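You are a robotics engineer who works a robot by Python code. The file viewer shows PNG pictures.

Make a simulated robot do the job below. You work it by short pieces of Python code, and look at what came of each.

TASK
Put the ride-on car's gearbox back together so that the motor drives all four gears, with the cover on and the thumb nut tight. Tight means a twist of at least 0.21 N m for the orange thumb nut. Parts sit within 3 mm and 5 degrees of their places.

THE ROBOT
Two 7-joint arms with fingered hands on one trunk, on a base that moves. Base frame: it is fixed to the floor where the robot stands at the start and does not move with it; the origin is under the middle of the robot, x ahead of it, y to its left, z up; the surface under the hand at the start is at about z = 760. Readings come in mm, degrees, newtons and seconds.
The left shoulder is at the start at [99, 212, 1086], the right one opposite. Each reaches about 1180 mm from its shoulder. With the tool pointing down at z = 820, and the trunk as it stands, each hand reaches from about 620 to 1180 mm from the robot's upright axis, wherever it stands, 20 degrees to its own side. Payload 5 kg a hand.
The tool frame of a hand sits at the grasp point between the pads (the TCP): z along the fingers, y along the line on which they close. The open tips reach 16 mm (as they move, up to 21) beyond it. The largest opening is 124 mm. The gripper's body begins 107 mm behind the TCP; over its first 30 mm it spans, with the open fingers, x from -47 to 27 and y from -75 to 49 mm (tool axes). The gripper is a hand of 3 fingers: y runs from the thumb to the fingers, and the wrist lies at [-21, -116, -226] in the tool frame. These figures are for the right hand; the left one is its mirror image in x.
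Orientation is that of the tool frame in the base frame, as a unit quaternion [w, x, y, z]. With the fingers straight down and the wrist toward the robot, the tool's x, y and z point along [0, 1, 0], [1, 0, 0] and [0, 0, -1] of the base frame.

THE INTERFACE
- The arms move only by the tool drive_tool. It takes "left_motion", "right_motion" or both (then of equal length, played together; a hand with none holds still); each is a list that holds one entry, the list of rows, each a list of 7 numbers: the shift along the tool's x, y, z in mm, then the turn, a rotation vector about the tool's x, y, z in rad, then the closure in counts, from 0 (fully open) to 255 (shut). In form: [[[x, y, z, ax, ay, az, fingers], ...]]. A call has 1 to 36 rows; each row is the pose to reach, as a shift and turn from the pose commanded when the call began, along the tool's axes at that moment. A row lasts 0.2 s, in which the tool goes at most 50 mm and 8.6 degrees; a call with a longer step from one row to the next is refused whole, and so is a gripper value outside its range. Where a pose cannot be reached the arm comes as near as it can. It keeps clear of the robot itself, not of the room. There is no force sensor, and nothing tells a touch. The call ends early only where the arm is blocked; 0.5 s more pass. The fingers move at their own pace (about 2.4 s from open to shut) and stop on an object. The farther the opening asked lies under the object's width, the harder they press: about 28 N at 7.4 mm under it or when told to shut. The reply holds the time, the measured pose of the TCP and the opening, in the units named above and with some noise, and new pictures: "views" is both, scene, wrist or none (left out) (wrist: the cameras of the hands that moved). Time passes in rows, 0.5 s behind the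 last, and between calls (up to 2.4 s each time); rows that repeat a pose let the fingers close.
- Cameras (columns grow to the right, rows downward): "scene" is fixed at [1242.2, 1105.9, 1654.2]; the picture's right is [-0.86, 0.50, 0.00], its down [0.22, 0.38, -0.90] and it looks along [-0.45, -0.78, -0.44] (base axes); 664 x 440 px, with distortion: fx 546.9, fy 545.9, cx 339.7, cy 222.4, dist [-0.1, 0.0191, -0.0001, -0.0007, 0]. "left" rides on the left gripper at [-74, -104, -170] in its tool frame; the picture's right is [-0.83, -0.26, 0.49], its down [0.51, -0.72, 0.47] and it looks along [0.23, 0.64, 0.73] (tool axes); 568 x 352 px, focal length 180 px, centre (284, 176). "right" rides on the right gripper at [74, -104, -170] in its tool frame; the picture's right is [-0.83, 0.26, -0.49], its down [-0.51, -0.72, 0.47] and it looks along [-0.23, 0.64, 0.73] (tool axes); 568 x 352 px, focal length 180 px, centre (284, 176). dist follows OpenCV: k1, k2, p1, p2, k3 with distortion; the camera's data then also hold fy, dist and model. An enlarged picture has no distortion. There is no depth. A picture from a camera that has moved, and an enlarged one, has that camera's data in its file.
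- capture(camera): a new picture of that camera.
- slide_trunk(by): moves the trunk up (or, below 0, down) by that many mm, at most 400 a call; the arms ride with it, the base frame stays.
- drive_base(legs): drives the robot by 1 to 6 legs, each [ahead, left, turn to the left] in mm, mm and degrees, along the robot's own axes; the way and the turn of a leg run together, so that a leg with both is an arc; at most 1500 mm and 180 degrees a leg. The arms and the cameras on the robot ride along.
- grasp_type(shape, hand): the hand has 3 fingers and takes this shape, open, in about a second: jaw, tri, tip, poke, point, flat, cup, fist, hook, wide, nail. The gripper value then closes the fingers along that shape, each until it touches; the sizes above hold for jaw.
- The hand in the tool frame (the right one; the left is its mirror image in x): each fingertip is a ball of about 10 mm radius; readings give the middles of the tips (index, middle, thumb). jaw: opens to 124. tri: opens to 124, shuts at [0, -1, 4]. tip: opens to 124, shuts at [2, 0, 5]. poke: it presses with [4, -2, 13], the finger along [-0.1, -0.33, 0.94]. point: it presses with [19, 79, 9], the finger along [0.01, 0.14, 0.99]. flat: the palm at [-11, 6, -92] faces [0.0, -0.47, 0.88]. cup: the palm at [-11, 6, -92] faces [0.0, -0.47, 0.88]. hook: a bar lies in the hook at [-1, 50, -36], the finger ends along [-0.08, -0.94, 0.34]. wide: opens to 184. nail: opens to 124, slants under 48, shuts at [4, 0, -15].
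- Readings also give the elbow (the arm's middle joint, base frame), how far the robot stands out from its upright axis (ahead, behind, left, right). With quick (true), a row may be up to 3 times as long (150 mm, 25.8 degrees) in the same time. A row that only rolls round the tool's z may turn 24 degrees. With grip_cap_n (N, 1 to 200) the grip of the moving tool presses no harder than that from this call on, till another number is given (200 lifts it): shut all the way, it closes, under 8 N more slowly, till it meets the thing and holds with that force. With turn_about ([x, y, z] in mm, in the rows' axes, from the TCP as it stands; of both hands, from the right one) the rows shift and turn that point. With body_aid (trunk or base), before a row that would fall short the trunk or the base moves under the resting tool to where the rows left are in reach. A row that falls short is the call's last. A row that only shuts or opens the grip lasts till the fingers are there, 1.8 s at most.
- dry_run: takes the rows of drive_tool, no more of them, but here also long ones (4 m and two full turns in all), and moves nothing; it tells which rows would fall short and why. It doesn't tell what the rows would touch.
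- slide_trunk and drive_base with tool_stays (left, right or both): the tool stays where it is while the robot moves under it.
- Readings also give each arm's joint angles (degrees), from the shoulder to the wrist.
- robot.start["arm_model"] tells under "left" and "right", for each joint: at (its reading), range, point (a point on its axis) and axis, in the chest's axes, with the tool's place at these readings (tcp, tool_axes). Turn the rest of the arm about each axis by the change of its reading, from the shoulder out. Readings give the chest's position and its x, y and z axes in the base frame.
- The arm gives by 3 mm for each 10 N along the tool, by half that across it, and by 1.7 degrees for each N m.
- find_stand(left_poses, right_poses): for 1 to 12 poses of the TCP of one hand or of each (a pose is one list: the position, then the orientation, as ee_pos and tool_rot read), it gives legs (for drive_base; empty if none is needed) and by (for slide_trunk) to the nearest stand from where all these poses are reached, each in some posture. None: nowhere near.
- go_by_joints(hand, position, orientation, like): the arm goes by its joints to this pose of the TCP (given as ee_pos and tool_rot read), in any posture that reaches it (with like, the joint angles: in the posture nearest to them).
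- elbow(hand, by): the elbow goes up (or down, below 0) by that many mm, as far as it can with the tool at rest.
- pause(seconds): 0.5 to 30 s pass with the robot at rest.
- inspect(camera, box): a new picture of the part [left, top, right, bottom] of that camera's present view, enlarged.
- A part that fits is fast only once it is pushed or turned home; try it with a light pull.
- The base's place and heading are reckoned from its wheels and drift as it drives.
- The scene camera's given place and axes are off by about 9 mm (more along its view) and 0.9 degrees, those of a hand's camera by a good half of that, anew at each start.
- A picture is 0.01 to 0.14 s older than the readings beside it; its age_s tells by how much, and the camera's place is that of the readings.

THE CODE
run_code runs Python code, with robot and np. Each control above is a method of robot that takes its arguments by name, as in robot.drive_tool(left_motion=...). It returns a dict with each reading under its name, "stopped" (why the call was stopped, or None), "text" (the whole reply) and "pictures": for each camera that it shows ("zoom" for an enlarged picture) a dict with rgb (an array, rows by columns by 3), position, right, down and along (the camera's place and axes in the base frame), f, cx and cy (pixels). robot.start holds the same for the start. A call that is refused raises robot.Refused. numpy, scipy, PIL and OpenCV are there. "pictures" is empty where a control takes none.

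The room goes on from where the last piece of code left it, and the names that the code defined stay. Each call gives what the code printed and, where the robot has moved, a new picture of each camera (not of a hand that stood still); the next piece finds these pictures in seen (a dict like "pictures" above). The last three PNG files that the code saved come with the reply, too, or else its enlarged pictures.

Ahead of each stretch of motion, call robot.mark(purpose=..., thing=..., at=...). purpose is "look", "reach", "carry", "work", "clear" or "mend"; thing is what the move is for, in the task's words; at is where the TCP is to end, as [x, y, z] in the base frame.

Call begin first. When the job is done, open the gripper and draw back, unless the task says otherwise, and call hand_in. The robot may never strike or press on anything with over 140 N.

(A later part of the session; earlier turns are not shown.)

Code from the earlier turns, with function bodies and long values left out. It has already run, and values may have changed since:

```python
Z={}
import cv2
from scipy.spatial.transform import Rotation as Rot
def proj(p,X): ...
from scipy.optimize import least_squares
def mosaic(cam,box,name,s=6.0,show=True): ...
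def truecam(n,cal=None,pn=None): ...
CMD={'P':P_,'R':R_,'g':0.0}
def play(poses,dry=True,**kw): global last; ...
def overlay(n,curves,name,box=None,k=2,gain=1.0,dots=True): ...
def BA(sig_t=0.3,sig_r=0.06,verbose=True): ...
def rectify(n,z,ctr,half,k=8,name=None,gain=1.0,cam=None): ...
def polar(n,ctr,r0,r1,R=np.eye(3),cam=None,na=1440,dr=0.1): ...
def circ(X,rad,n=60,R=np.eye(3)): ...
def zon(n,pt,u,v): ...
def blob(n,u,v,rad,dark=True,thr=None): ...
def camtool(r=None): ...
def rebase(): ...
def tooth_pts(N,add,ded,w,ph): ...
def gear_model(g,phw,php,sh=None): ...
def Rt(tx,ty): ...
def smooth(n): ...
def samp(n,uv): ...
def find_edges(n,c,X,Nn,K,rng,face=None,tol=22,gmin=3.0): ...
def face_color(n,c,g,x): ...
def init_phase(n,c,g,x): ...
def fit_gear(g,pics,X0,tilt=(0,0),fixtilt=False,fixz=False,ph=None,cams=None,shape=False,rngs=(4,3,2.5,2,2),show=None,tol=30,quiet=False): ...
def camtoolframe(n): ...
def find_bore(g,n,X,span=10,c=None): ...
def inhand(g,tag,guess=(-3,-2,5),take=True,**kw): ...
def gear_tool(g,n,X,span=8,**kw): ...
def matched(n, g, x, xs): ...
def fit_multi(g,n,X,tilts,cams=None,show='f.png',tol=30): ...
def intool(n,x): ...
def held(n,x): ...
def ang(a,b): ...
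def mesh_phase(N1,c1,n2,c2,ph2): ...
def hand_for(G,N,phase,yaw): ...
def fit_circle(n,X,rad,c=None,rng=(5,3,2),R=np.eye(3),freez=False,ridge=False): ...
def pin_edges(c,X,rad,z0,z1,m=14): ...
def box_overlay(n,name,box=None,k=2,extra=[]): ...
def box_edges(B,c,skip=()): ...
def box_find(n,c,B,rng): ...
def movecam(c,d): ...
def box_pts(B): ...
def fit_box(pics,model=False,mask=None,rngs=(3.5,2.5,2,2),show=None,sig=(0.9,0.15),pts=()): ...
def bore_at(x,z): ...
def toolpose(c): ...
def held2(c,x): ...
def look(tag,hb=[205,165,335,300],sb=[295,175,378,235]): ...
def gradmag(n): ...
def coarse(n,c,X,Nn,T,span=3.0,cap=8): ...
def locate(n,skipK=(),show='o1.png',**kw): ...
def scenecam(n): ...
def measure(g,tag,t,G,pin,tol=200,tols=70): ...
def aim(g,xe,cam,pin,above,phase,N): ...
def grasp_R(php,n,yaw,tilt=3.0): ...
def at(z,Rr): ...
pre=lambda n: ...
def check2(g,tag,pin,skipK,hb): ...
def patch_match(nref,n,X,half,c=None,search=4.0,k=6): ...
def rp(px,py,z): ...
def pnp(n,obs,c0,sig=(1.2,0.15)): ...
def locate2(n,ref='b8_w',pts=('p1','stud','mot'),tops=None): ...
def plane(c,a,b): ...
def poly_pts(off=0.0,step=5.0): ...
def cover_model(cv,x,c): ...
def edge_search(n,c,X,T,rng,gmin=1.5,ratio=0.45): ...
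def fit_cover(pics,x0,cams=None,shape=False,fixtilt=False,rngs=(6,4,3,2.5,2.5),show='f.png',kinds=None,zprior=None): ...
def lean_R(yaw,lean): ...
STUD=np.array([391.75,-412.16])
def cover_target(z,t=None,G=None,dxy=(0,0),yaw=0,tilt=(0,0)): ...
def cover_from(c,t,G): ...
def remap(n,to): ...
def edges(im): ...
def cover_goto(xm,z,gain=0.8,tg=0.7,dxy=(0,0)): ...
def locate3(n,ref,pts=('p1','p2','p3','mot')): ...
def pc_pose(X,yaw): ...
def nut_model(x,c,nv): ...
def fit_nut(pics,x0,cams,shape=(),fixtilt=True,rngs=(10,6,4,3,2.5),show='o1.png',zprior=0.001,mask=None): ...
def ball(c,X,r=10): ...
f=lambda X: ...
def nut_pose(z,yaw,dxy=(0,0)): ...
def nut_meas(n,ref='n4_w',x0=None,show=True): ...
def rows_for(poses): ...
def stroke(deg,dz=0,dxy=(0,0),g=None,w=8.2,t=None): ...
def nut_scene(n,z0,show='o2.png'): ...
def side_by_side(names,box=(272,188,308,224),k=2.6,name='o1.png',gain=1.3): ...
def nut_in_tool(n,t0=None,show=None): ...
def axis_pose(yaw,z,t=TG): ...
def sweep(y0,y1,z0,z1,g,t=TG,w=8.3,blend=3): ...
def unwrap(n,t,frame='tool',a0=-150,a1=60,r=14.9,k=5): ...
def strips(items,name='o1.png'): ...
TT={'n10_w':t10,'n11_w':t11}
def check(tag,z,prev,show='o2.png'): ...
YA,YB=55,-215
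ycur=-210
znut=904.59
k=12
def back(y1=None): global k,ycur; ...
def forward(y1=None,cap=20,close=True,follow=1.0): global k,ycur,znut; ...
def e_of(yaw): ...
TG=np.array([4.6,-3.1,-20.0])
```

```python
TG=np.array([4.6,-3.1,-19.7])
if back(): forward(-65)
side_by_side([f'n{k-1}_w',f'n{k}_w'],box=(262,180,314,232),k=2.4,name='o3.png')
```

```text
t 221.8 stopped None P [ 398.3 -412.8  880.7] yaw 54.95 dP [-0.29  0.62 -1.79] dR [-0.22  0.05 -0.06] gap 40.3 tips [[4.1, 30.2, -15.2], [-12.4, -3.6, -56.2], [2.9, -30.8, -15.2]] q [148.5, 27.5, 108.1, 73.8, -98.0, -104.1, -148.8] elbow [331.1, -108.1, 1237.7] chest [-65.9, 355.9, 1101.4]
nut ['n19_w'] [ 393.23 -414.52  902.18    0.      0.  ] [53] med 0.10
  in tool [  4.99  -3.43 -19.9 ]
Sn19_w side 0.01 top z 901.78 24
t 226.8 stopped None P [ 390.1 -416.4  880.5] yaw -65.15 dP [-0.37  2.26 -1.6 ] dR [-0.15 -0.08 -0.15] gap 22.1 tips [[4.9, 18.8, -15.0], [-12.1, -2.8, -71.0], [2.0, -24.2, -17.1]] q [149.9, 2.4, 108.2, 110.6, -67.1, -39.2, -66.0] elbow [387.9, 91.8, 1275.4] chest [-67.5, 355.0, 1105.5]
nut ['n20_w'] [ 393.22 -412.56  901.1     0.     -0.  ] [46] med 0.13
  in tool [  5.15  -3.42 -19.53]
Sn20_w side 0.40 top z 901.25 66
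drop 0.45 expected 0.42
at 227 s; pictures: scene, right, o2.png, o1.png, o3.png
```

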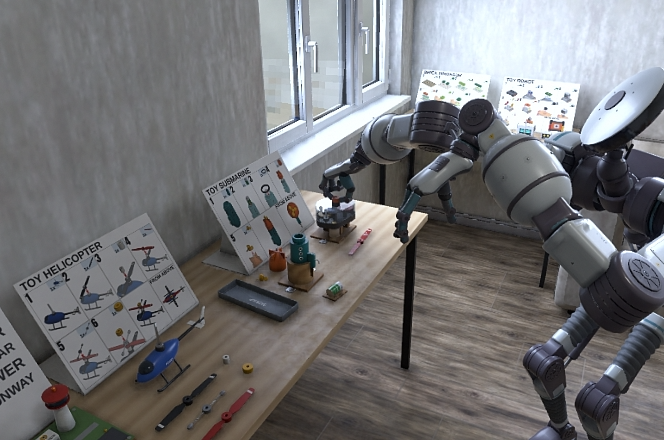

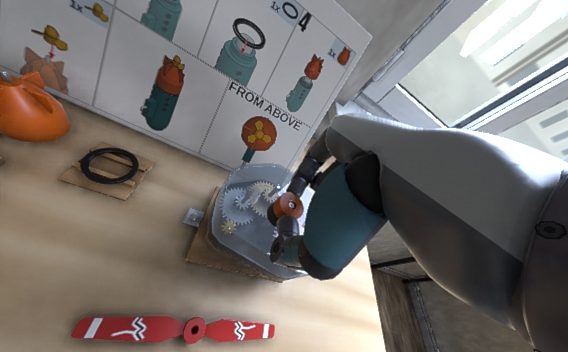

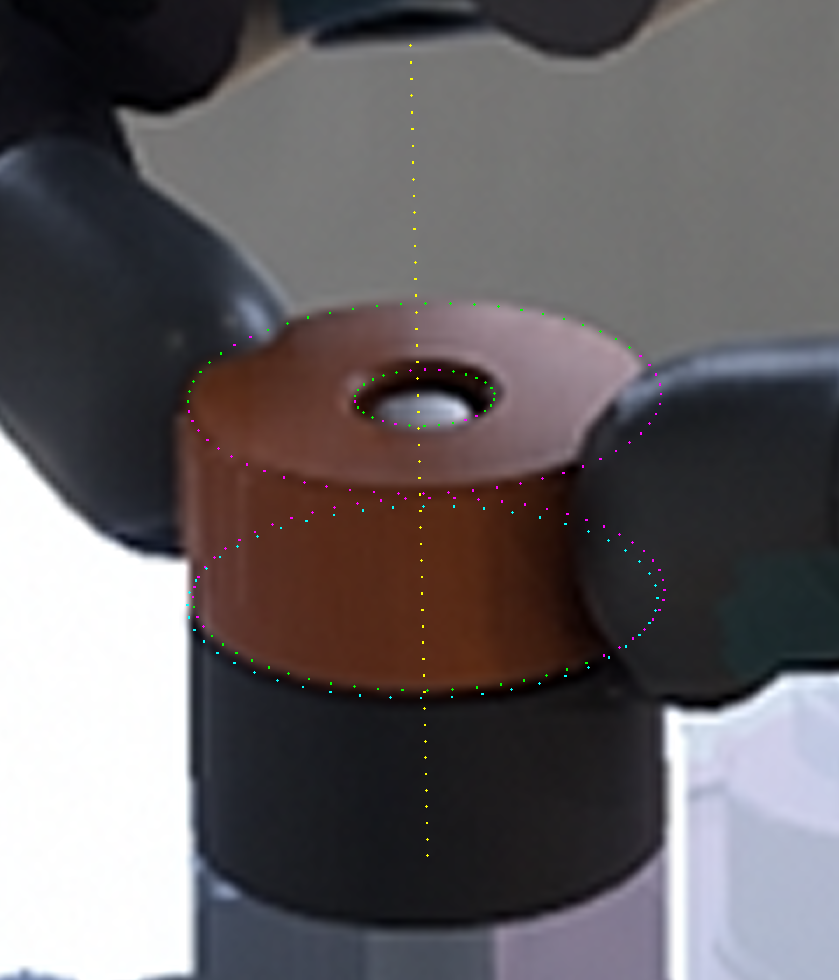

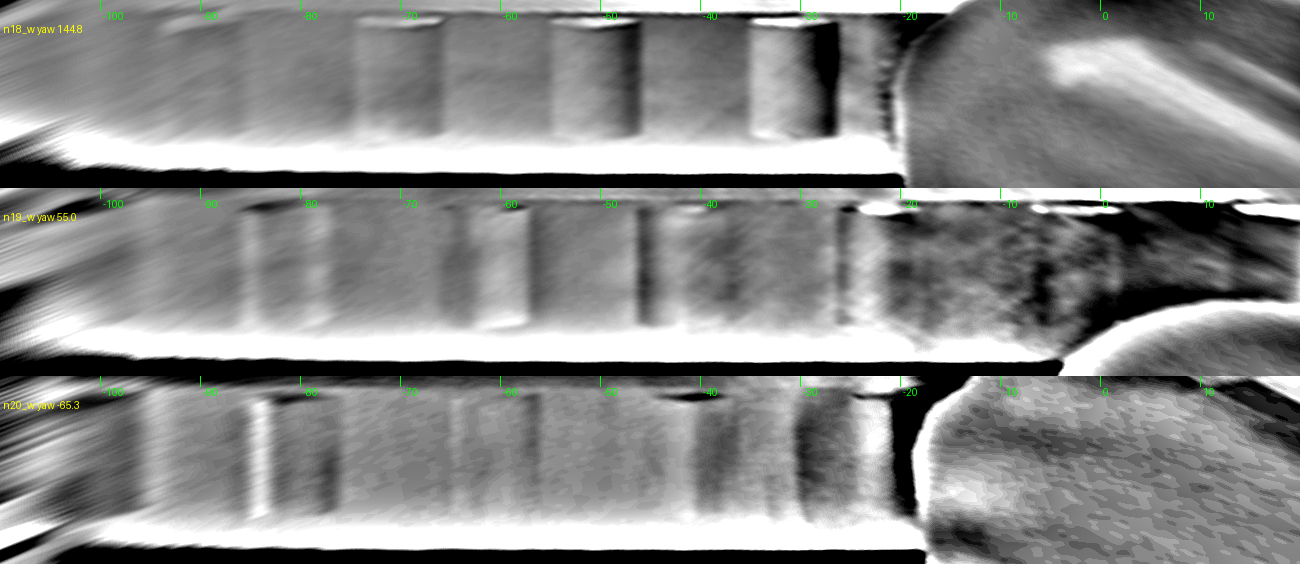

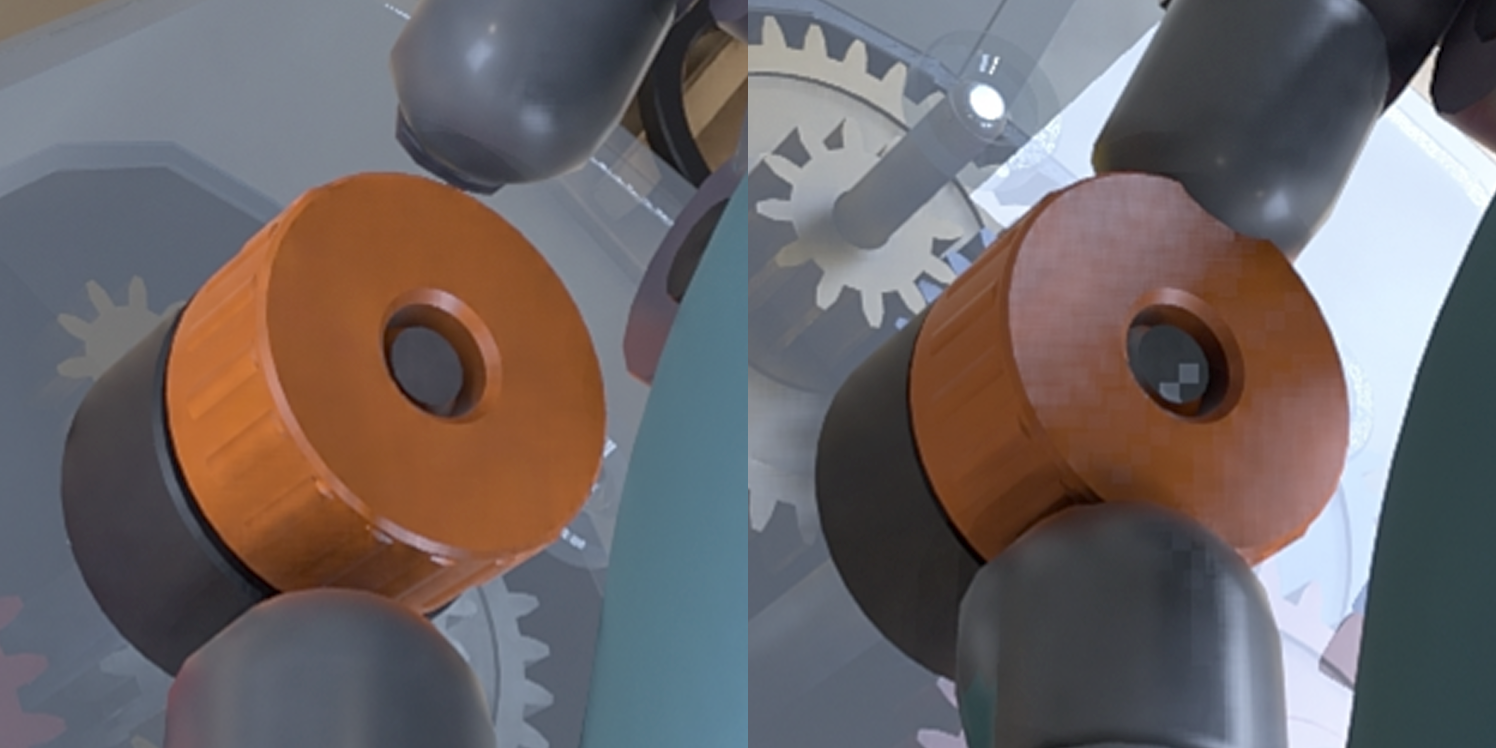

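```python
forward(-110,close=False,follow=0.5)
side_by_side([f'n{k-1}_w',f'n{k}_w'],box=(258,172,318,240),k=2.1,name='o3.png')
```

```text
t 228.7 stopped None P [ 387.8 -412.3  881.1] yaw -110.16 dP [ 0.28  2.66 -1.16] dR [ 0.11  0.14 -0.17] gap 22.2 tips [[4.9, 18.8, -15.0], [-12.1, -2.8, -71.0], [3.3, -24.1, -16.8]] q [140.8, -4.3, 103.6, 102.8, -118.3, -36.9, 24.6] elbow [414.9, 142.6, 1208.3] chest [-66.3, 354.9, 1103.6]
nut ['n21_w'] [ 393.68 -411.33  898.95   -0.      0.  ] [48] med 0.20
  in tool [  5.28  -2.92 -18.97]
Sn21_w side 0.22 top z 900.99 45
drop 0.26 expected 0.08
at 229 s; pictures: scene, right, o2.png, o1.png, o3.png
```

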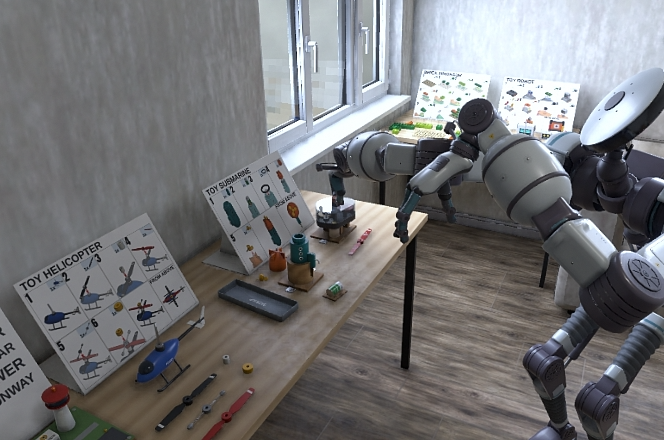

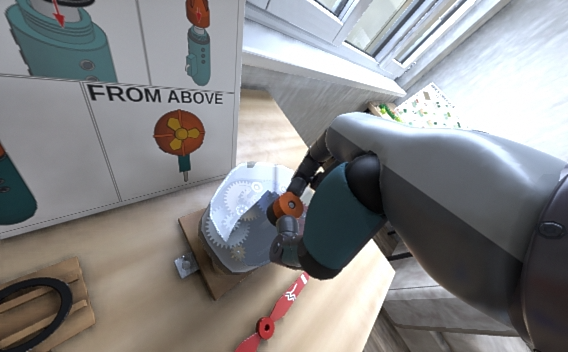

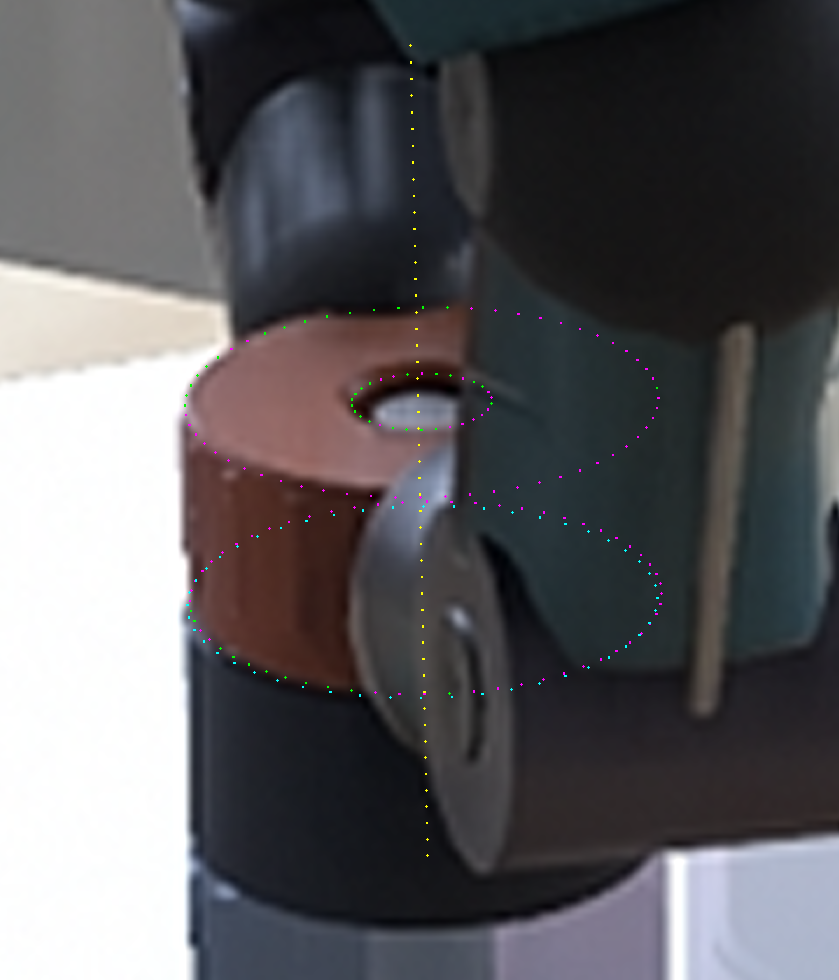

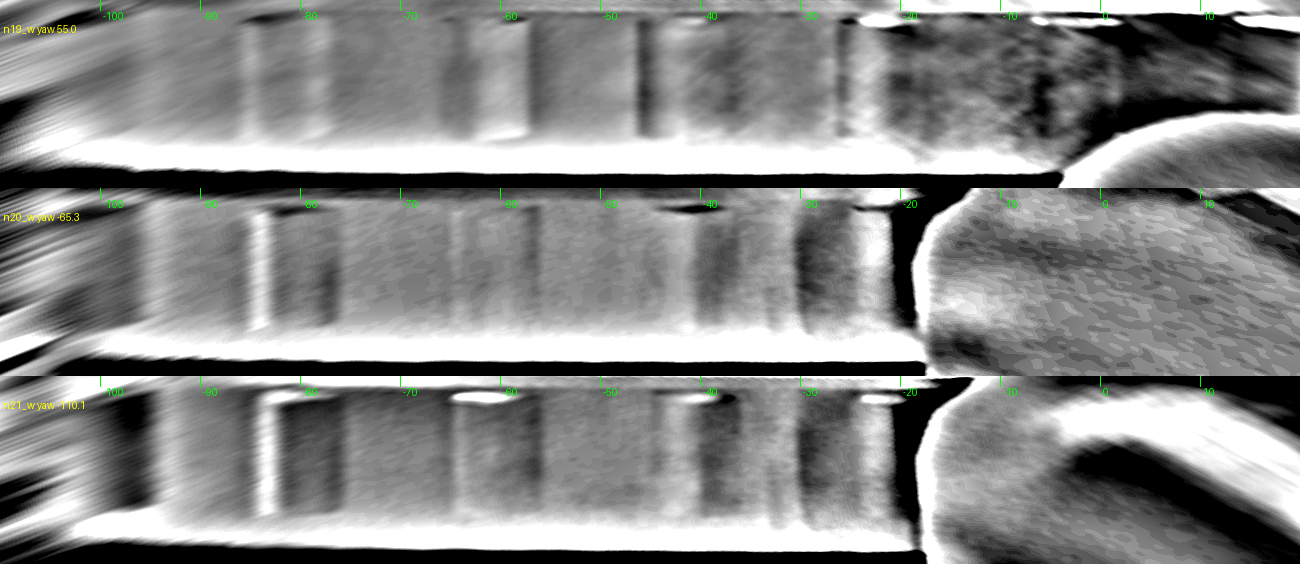

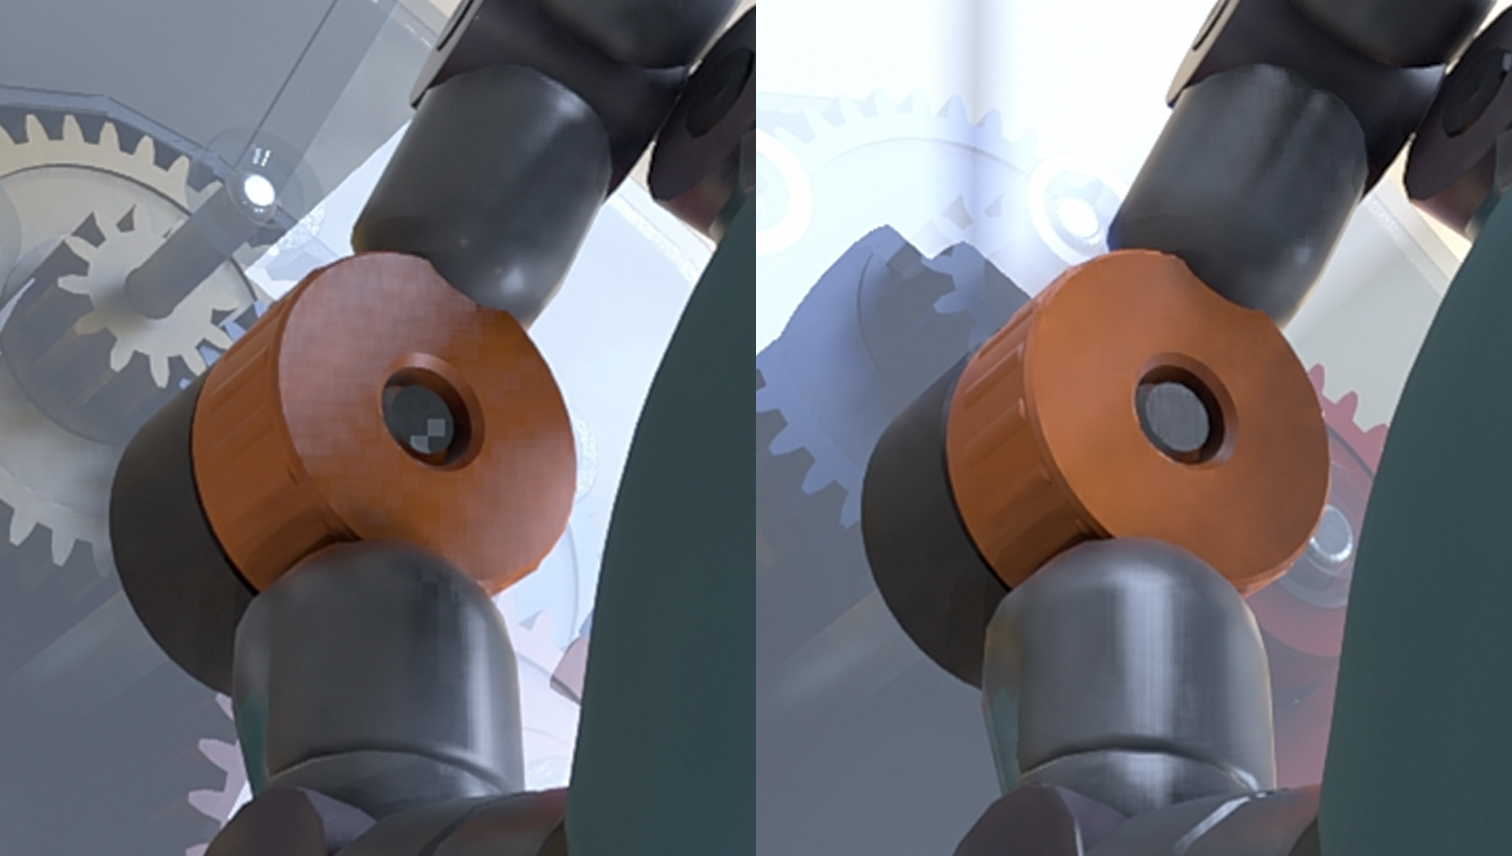

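```python
forward(-160,close=False,follow=0.3)
side_by_side([f'n{k-1}_w',f'n{k}_w'],box=(258,172,318,240),k=2.1,name='o3.png')
```

```text
t 230.5 stopped None P [ 389.5 -408.4  880.3] yaw -160.22 dP [ 0.95  1.8  -1.58] dR [-0.41  0.14 -0.2 ] gap 22.2 tips [[4.2, 20.2, -15.3], [-12.1, -2.8, -71.0], [3.3, -24.1, -16.8]] q [131.2, 2.0, 95.5, 83.0, -136.0, -76.8, 82.6] elbow [425.5, 91.9, 1130.2] chest [-66.8, 355.4, 1104.5]
nut ['n22_w'] [ 394.16 -411.87  901.38   -0.     -0.  ] [46] med 0.21
  in tool [  5.28  -3.26 -19.84]
Sn22_w side 0.01 top z 900.90 60
drop 0.10 expected 0.05
at 230 s; pictures: scene, right, o2.png, o1.png, o3.png
```

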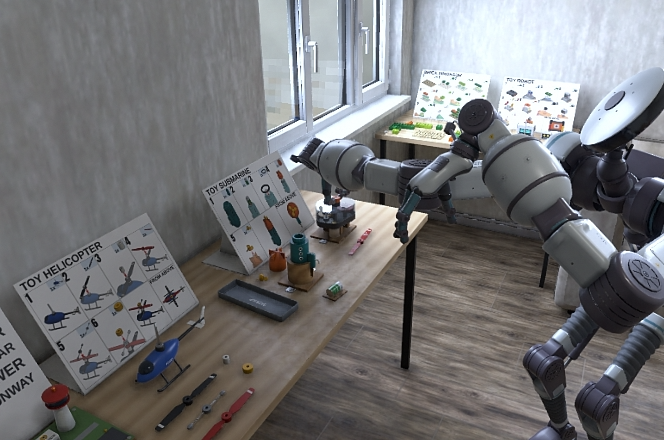

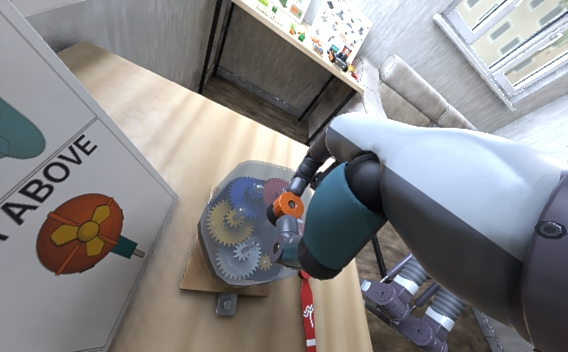

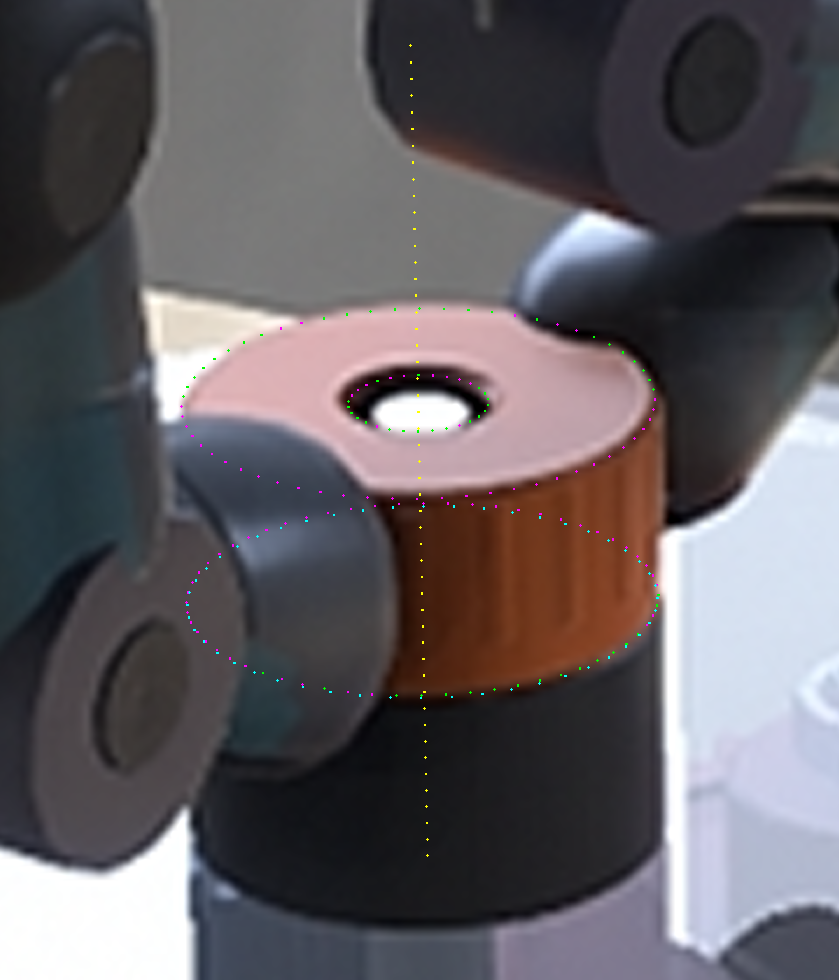

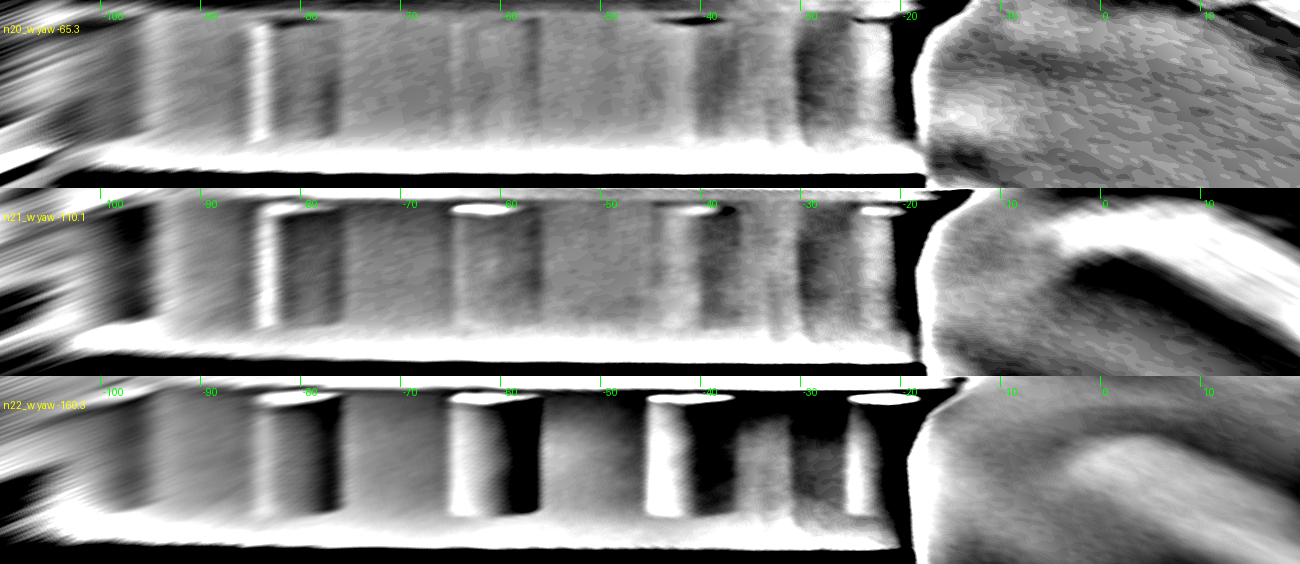

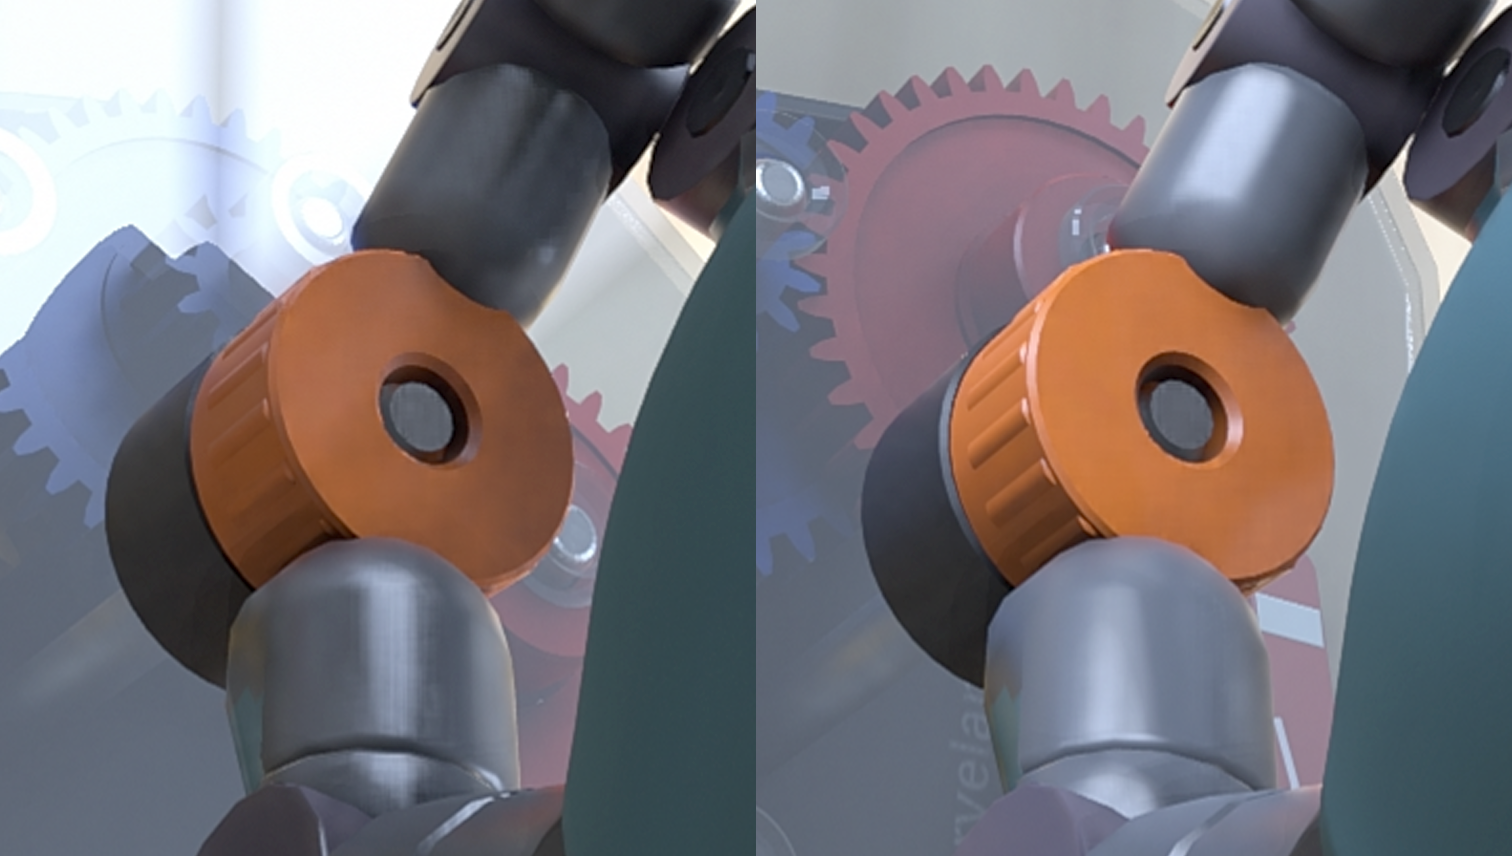

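```python
forward(-215,close=False,follow=0.3)
side_by_side([f'n{k-1}_w',f'n{k}_w'],box=(258,172,318,240),k=2.1,name='o3.png')
```

```text
t 232.7 stopped None P [ 395.8 -406.3  880.9] yaw 145.17 dP [ 1.79  1.12 -0.73] dR [-0.23  0.38  0.19] gap 21.2 tips [[5.2, 19.9, -13.8], [-12.1, -2.8, -71.0], [0.7, -23.0, -16.2]] q [134.2, 17.9, 99.6, 62.1, -131.5, -111.5, 132.6] elbow [389.0, -37.9, 1143.8] chest [-66.9, 355.4, 1099.6]
nut ['n23_w'] [ 394.07 -411.97  899.41   -0.     -0.  ] [45] med 0.20
  in tool [  5.44  -3.17 -19.28]
Sn23_w side 0.07 top z 900.93 69
drop -0.04 expected 0.06
at 233 s; pictures: scene, right, o2.png, o1.png, o3.png
```

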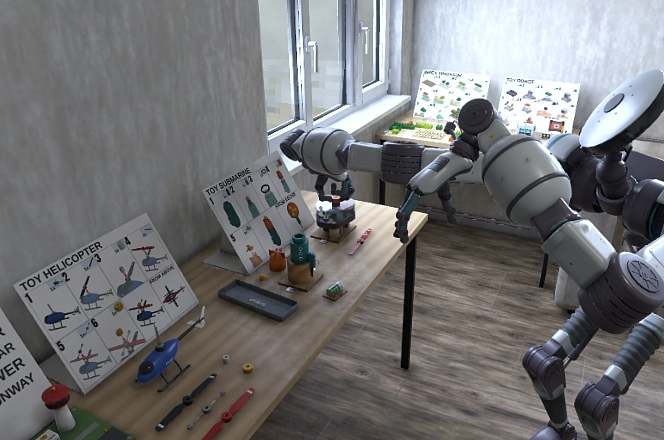

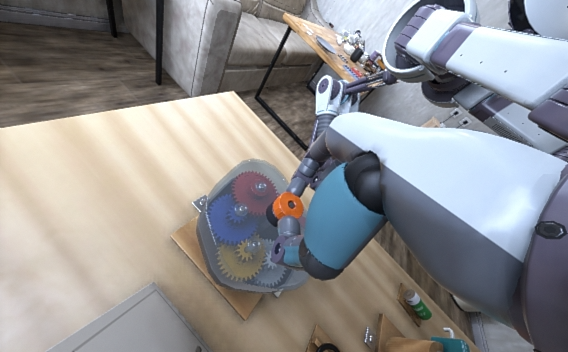

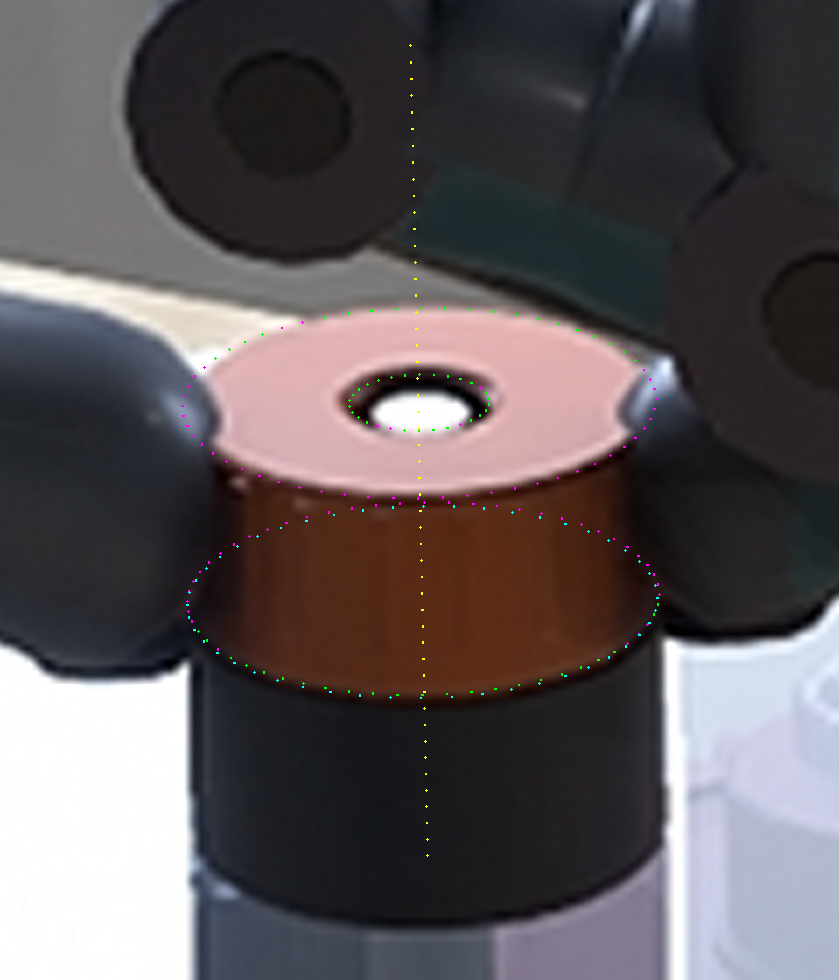

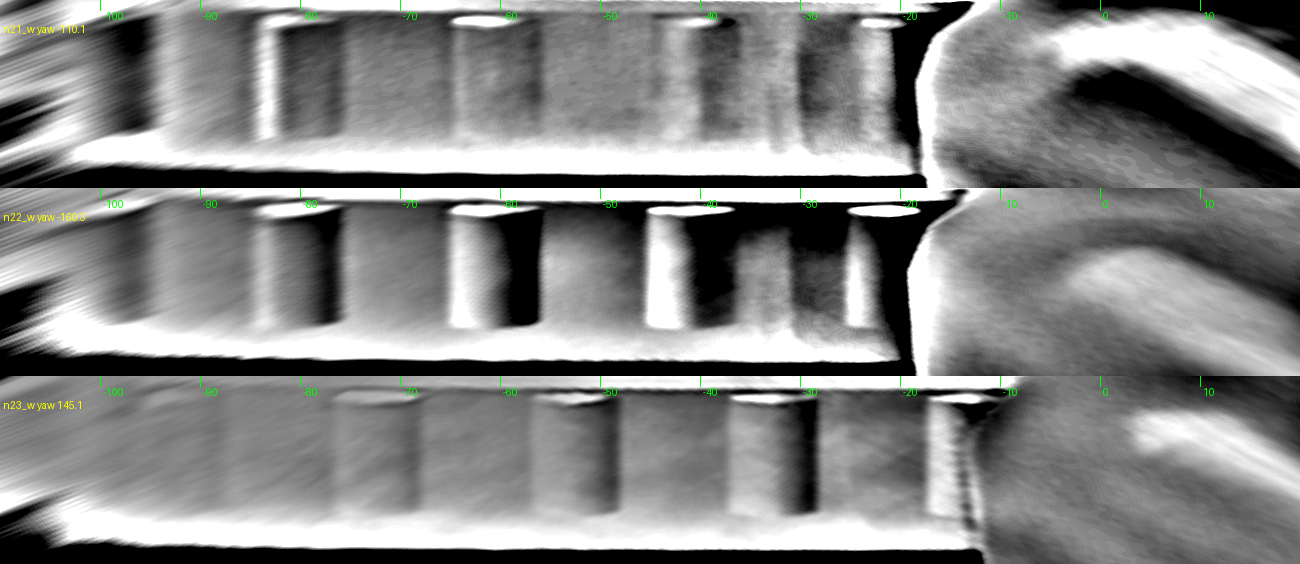

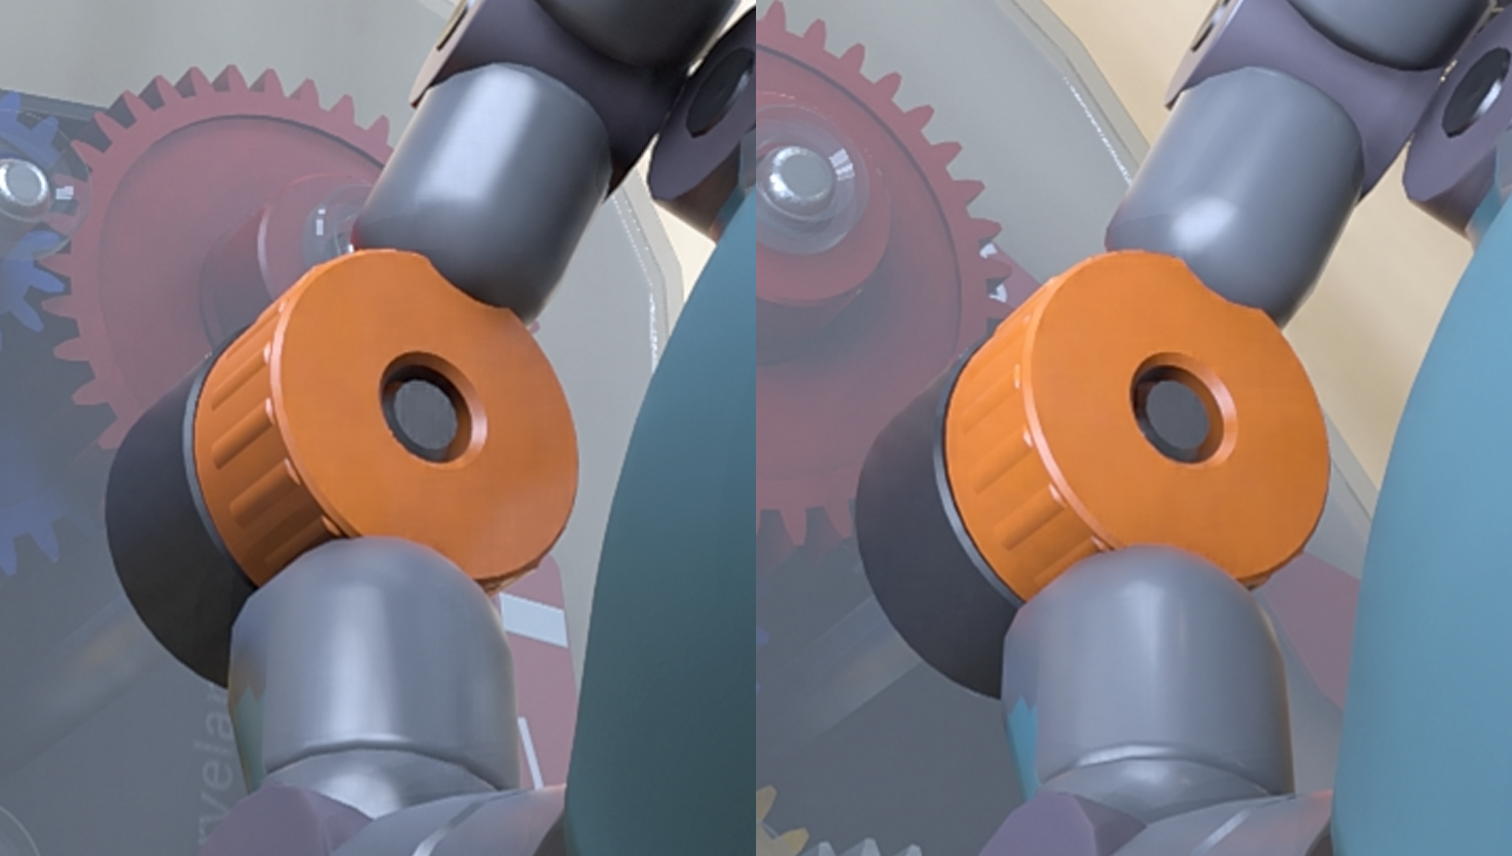

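```python
forward(-230,close=False,follow=0.0)
side_by_side([f'n{k-1}_w',f'n{k}_w'],box=(258,172,318,240),k=2.1,name='o3.png')
```

```text
t 233.7 stopped None P [ 397.3 -407.   881.3] yaw 130.49 dP [ 1.68  0.44 -0.38] dR [-0.06 -0.03  0.5 ] gap 21.1 tips [[5.7, 18.6, -13.7], [-12.1, -2.8, -71.0], [0.8, -23.0, -17.1]] q [136.3, 22.2, 104.0, 58.9, -127.8, -115.0, 148.6] elbow [374.2, -69.9, 1164.5] chest [-67.8, 355.1, 1106.7]
nut ['n24_w'] [ 395.52 -413.48  900.19   -0.      0.  ] [46] med 0.14
  in tool [  6.48  -2.96 -19.27]
Sn24_w side -0.05 top z 900.86 56
drop 0.07 expected 0.00
at 234 s; pictures: scene, right, o2.png, o1.png, o3.png
```

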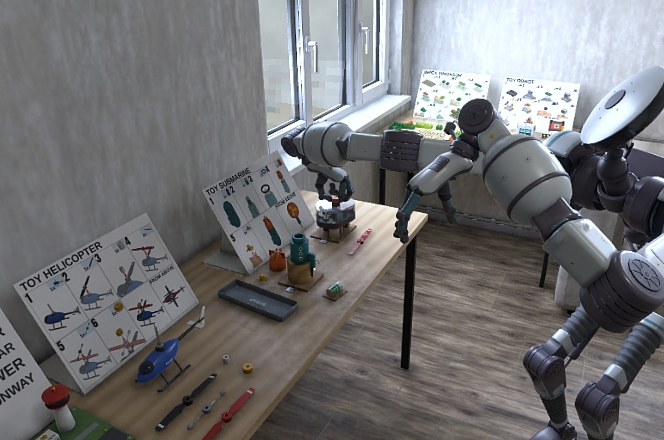

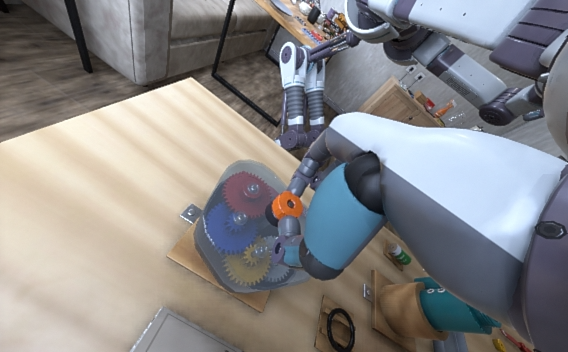

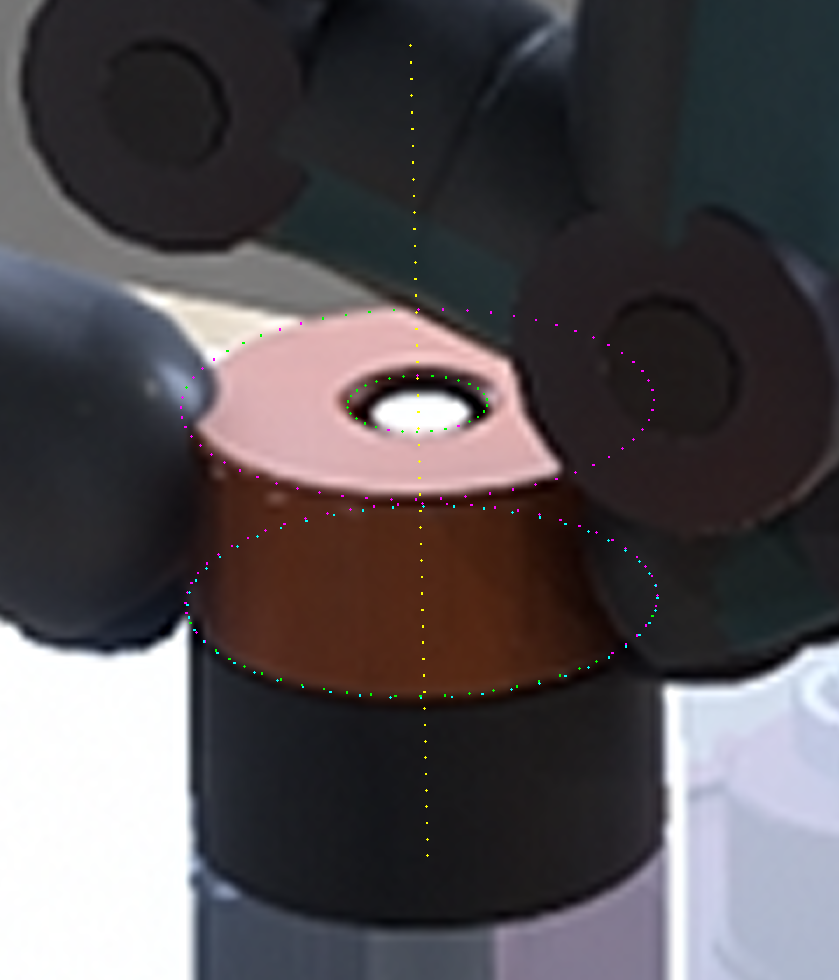

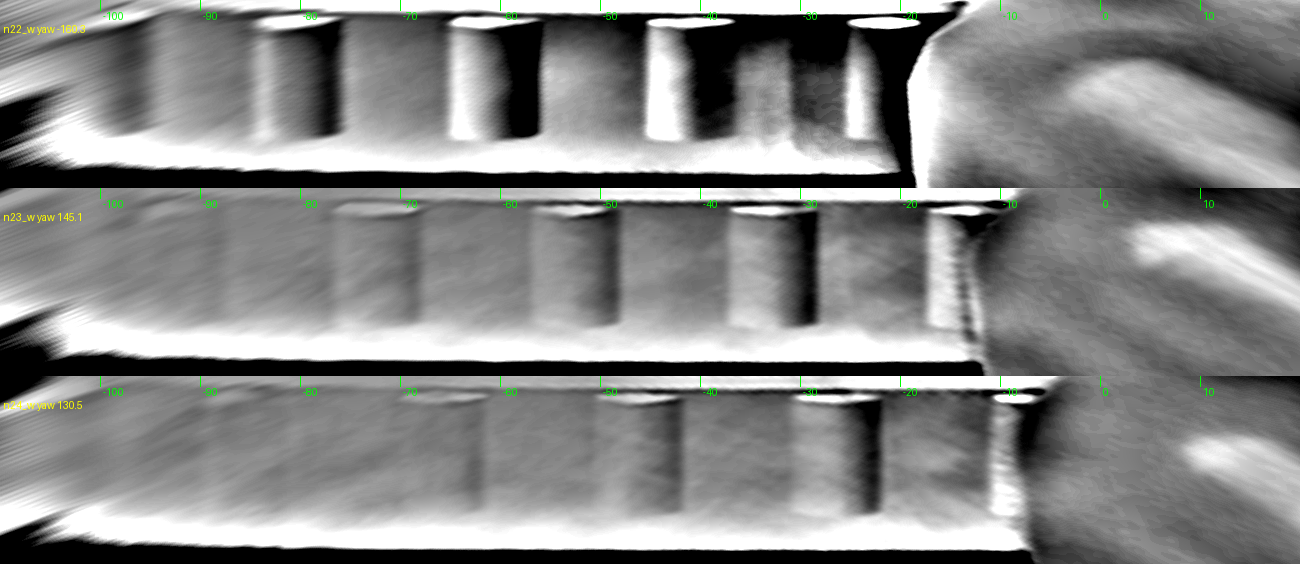

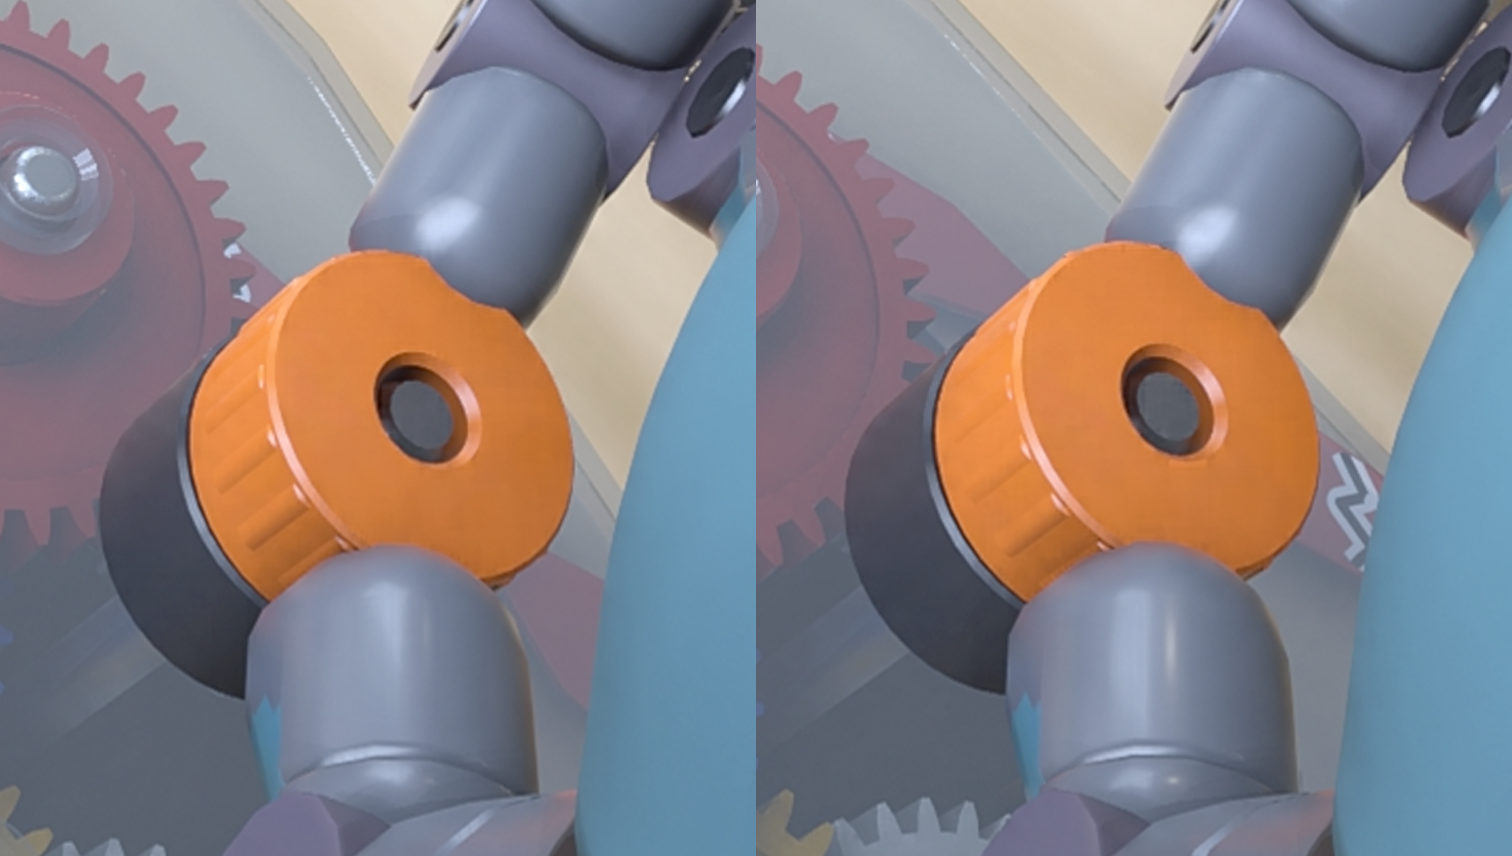

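```python
mosaic('right',[0,0,568,352],'F24_w',s=3,show=False)
P0,R0=CMD['P'].copy(),CMD['R'].copy()
r=play([(P0,R0,172)],dry=False)
mosaic('right',[0,0,568,352],'F25_w',s=3,show=False)
k=25; x=check('n25',znut,['n23','n24'],show=None)
def springback(a,b,show='o3.png'):
    A,B=Z[a],Z[b]; ga,gb=[cv2.cvtColor(p['rgb'],cv2.COLOR_RGB2GRAY) for p in (A,B)]; s=A['f']/180
    m=np.full(ga.shape,255,np.uint8); poly=np.array([(262,215),(285,165),(325,105),(400,105),(480,60),(380,0),(568,0),(568,352),(490,352),(400,240),(325,290),(262,280)],float)
    cv2.fillPoly(m,[((poly-[284,176])*s+[A['cx'],A['cy']]).astype(np.int32)],0)
    p0=cv2.goodFeaturesToTrack(ga,900,0.01,12,mask=m,blockSize=7); p1,st,er=cv2.calcOpticalFlowPyrLK(ga,gb,p0,None,winSize=(25,25),maxLevel=3); pb,sb,_=cv2.calcOpticalFlowPyrLK(gb,ga,p1,None,winSize=(25,25),maxLevel=3)
    ok=(st[:,0]>0)&(np.linalg.norm(pb-p0,axis=2)[:,0]<0.3); u0,u1=p0[ok,0],p1[ok,0]; c=truecam(a); Rw=np.array([c['right'],c['down'],c['along']]).T
    d0=np.c_[(u0-[A['cx'],A['cy']])/A['f'],np.ones(len(u0))]@Rw.T; o=c['position']
    # rough depth: the gearbox, the table top where the ray meets it, else far away
    T=o+d0*((760-o[2])/np.minimum(d0[:,2],-1e-3))[:,None]; nc=T[:,:2]@[0.583,-0.812]; G=o+d0*((850-o[2])/np.minimum(d0[:,2],-1e-3))[:,None]
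    ontab=(nc>335)&(nc<900)&(T[:,:2]@[0.812,0.583]>-290)&(d0[:,2]<-0.2); ongb=np.linalg.norm(G[:,:2]-STUD,axis=1)<75
    X=np.where(ongb[:,None],G,np.where(ontab[:,None],T,o+d0/np.linalg.norm(d0,axis=1)[:,None]*1500))
    cb=dict(c,f=B['f'],cx=B['cx'],cy=B['cy']); f=lambda d:(proj(movecam(cb,d),X)-u1).ravel()
    so=least_squares(f,np.zeros(6),loss='cauchy',f_scale=0.3); c2=movecam(cb,so.x); (Pa,Ra),(Pb,Rb)=toolpose(c),toolpose(c2)
    rv=np.degrees(Rot.from_matrix(Rb@Ra.T).as_rotvec()); print(len(X),'points, med %.2f'%np.median(np.abs(so.fun)),'turn',rv.round(3),'shift at nut',(Pb+Rb@TG)-(Pa+Ra@TG),'-> twist %.2f N m'%(-rv[2]/1.7))
    if show: overlay(a,[u0[ongb],u0[ontab&~ongb],u0[~ontab&~ongb]],show,k=0.8)
    return rv
springback('F24_w','F25_w')
```

```text
t 235.2 stopped None P [ 395.9 -407.8  880.9] yaw 129.88 dP [ 0.28 -0.36 -0.78] dR [ 0.19 -0.05 -0.13] gap 41.1 tips [[4.5, 29.8, -14.3], [-12.4, -4.2, -57.2], [3.1, -31.2, -16.1]] q [136.4, 22.4, 104.0, 58.8, -127.7, -115.2, 148.9] elbow [371.5, -70.0, 1164.3] chest [-67.3, 355.0, 1106.5]
nut ['n25_w'] [ 394.66 -413.69  900.34   -0.      0.  ] [56] med 0.18
  in tool [  4.92  -3.03 -19.37]
Sn25_w side 0.21 top z 900.86 49
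471 points, med 0.31 turn [ 0.18  0.03 -0.49] shift at nut [-1.24 -0.83 -0.38] -> twist 0.29 N m
at 235 s; pictures: scene, right, o1.png, o3.png
```

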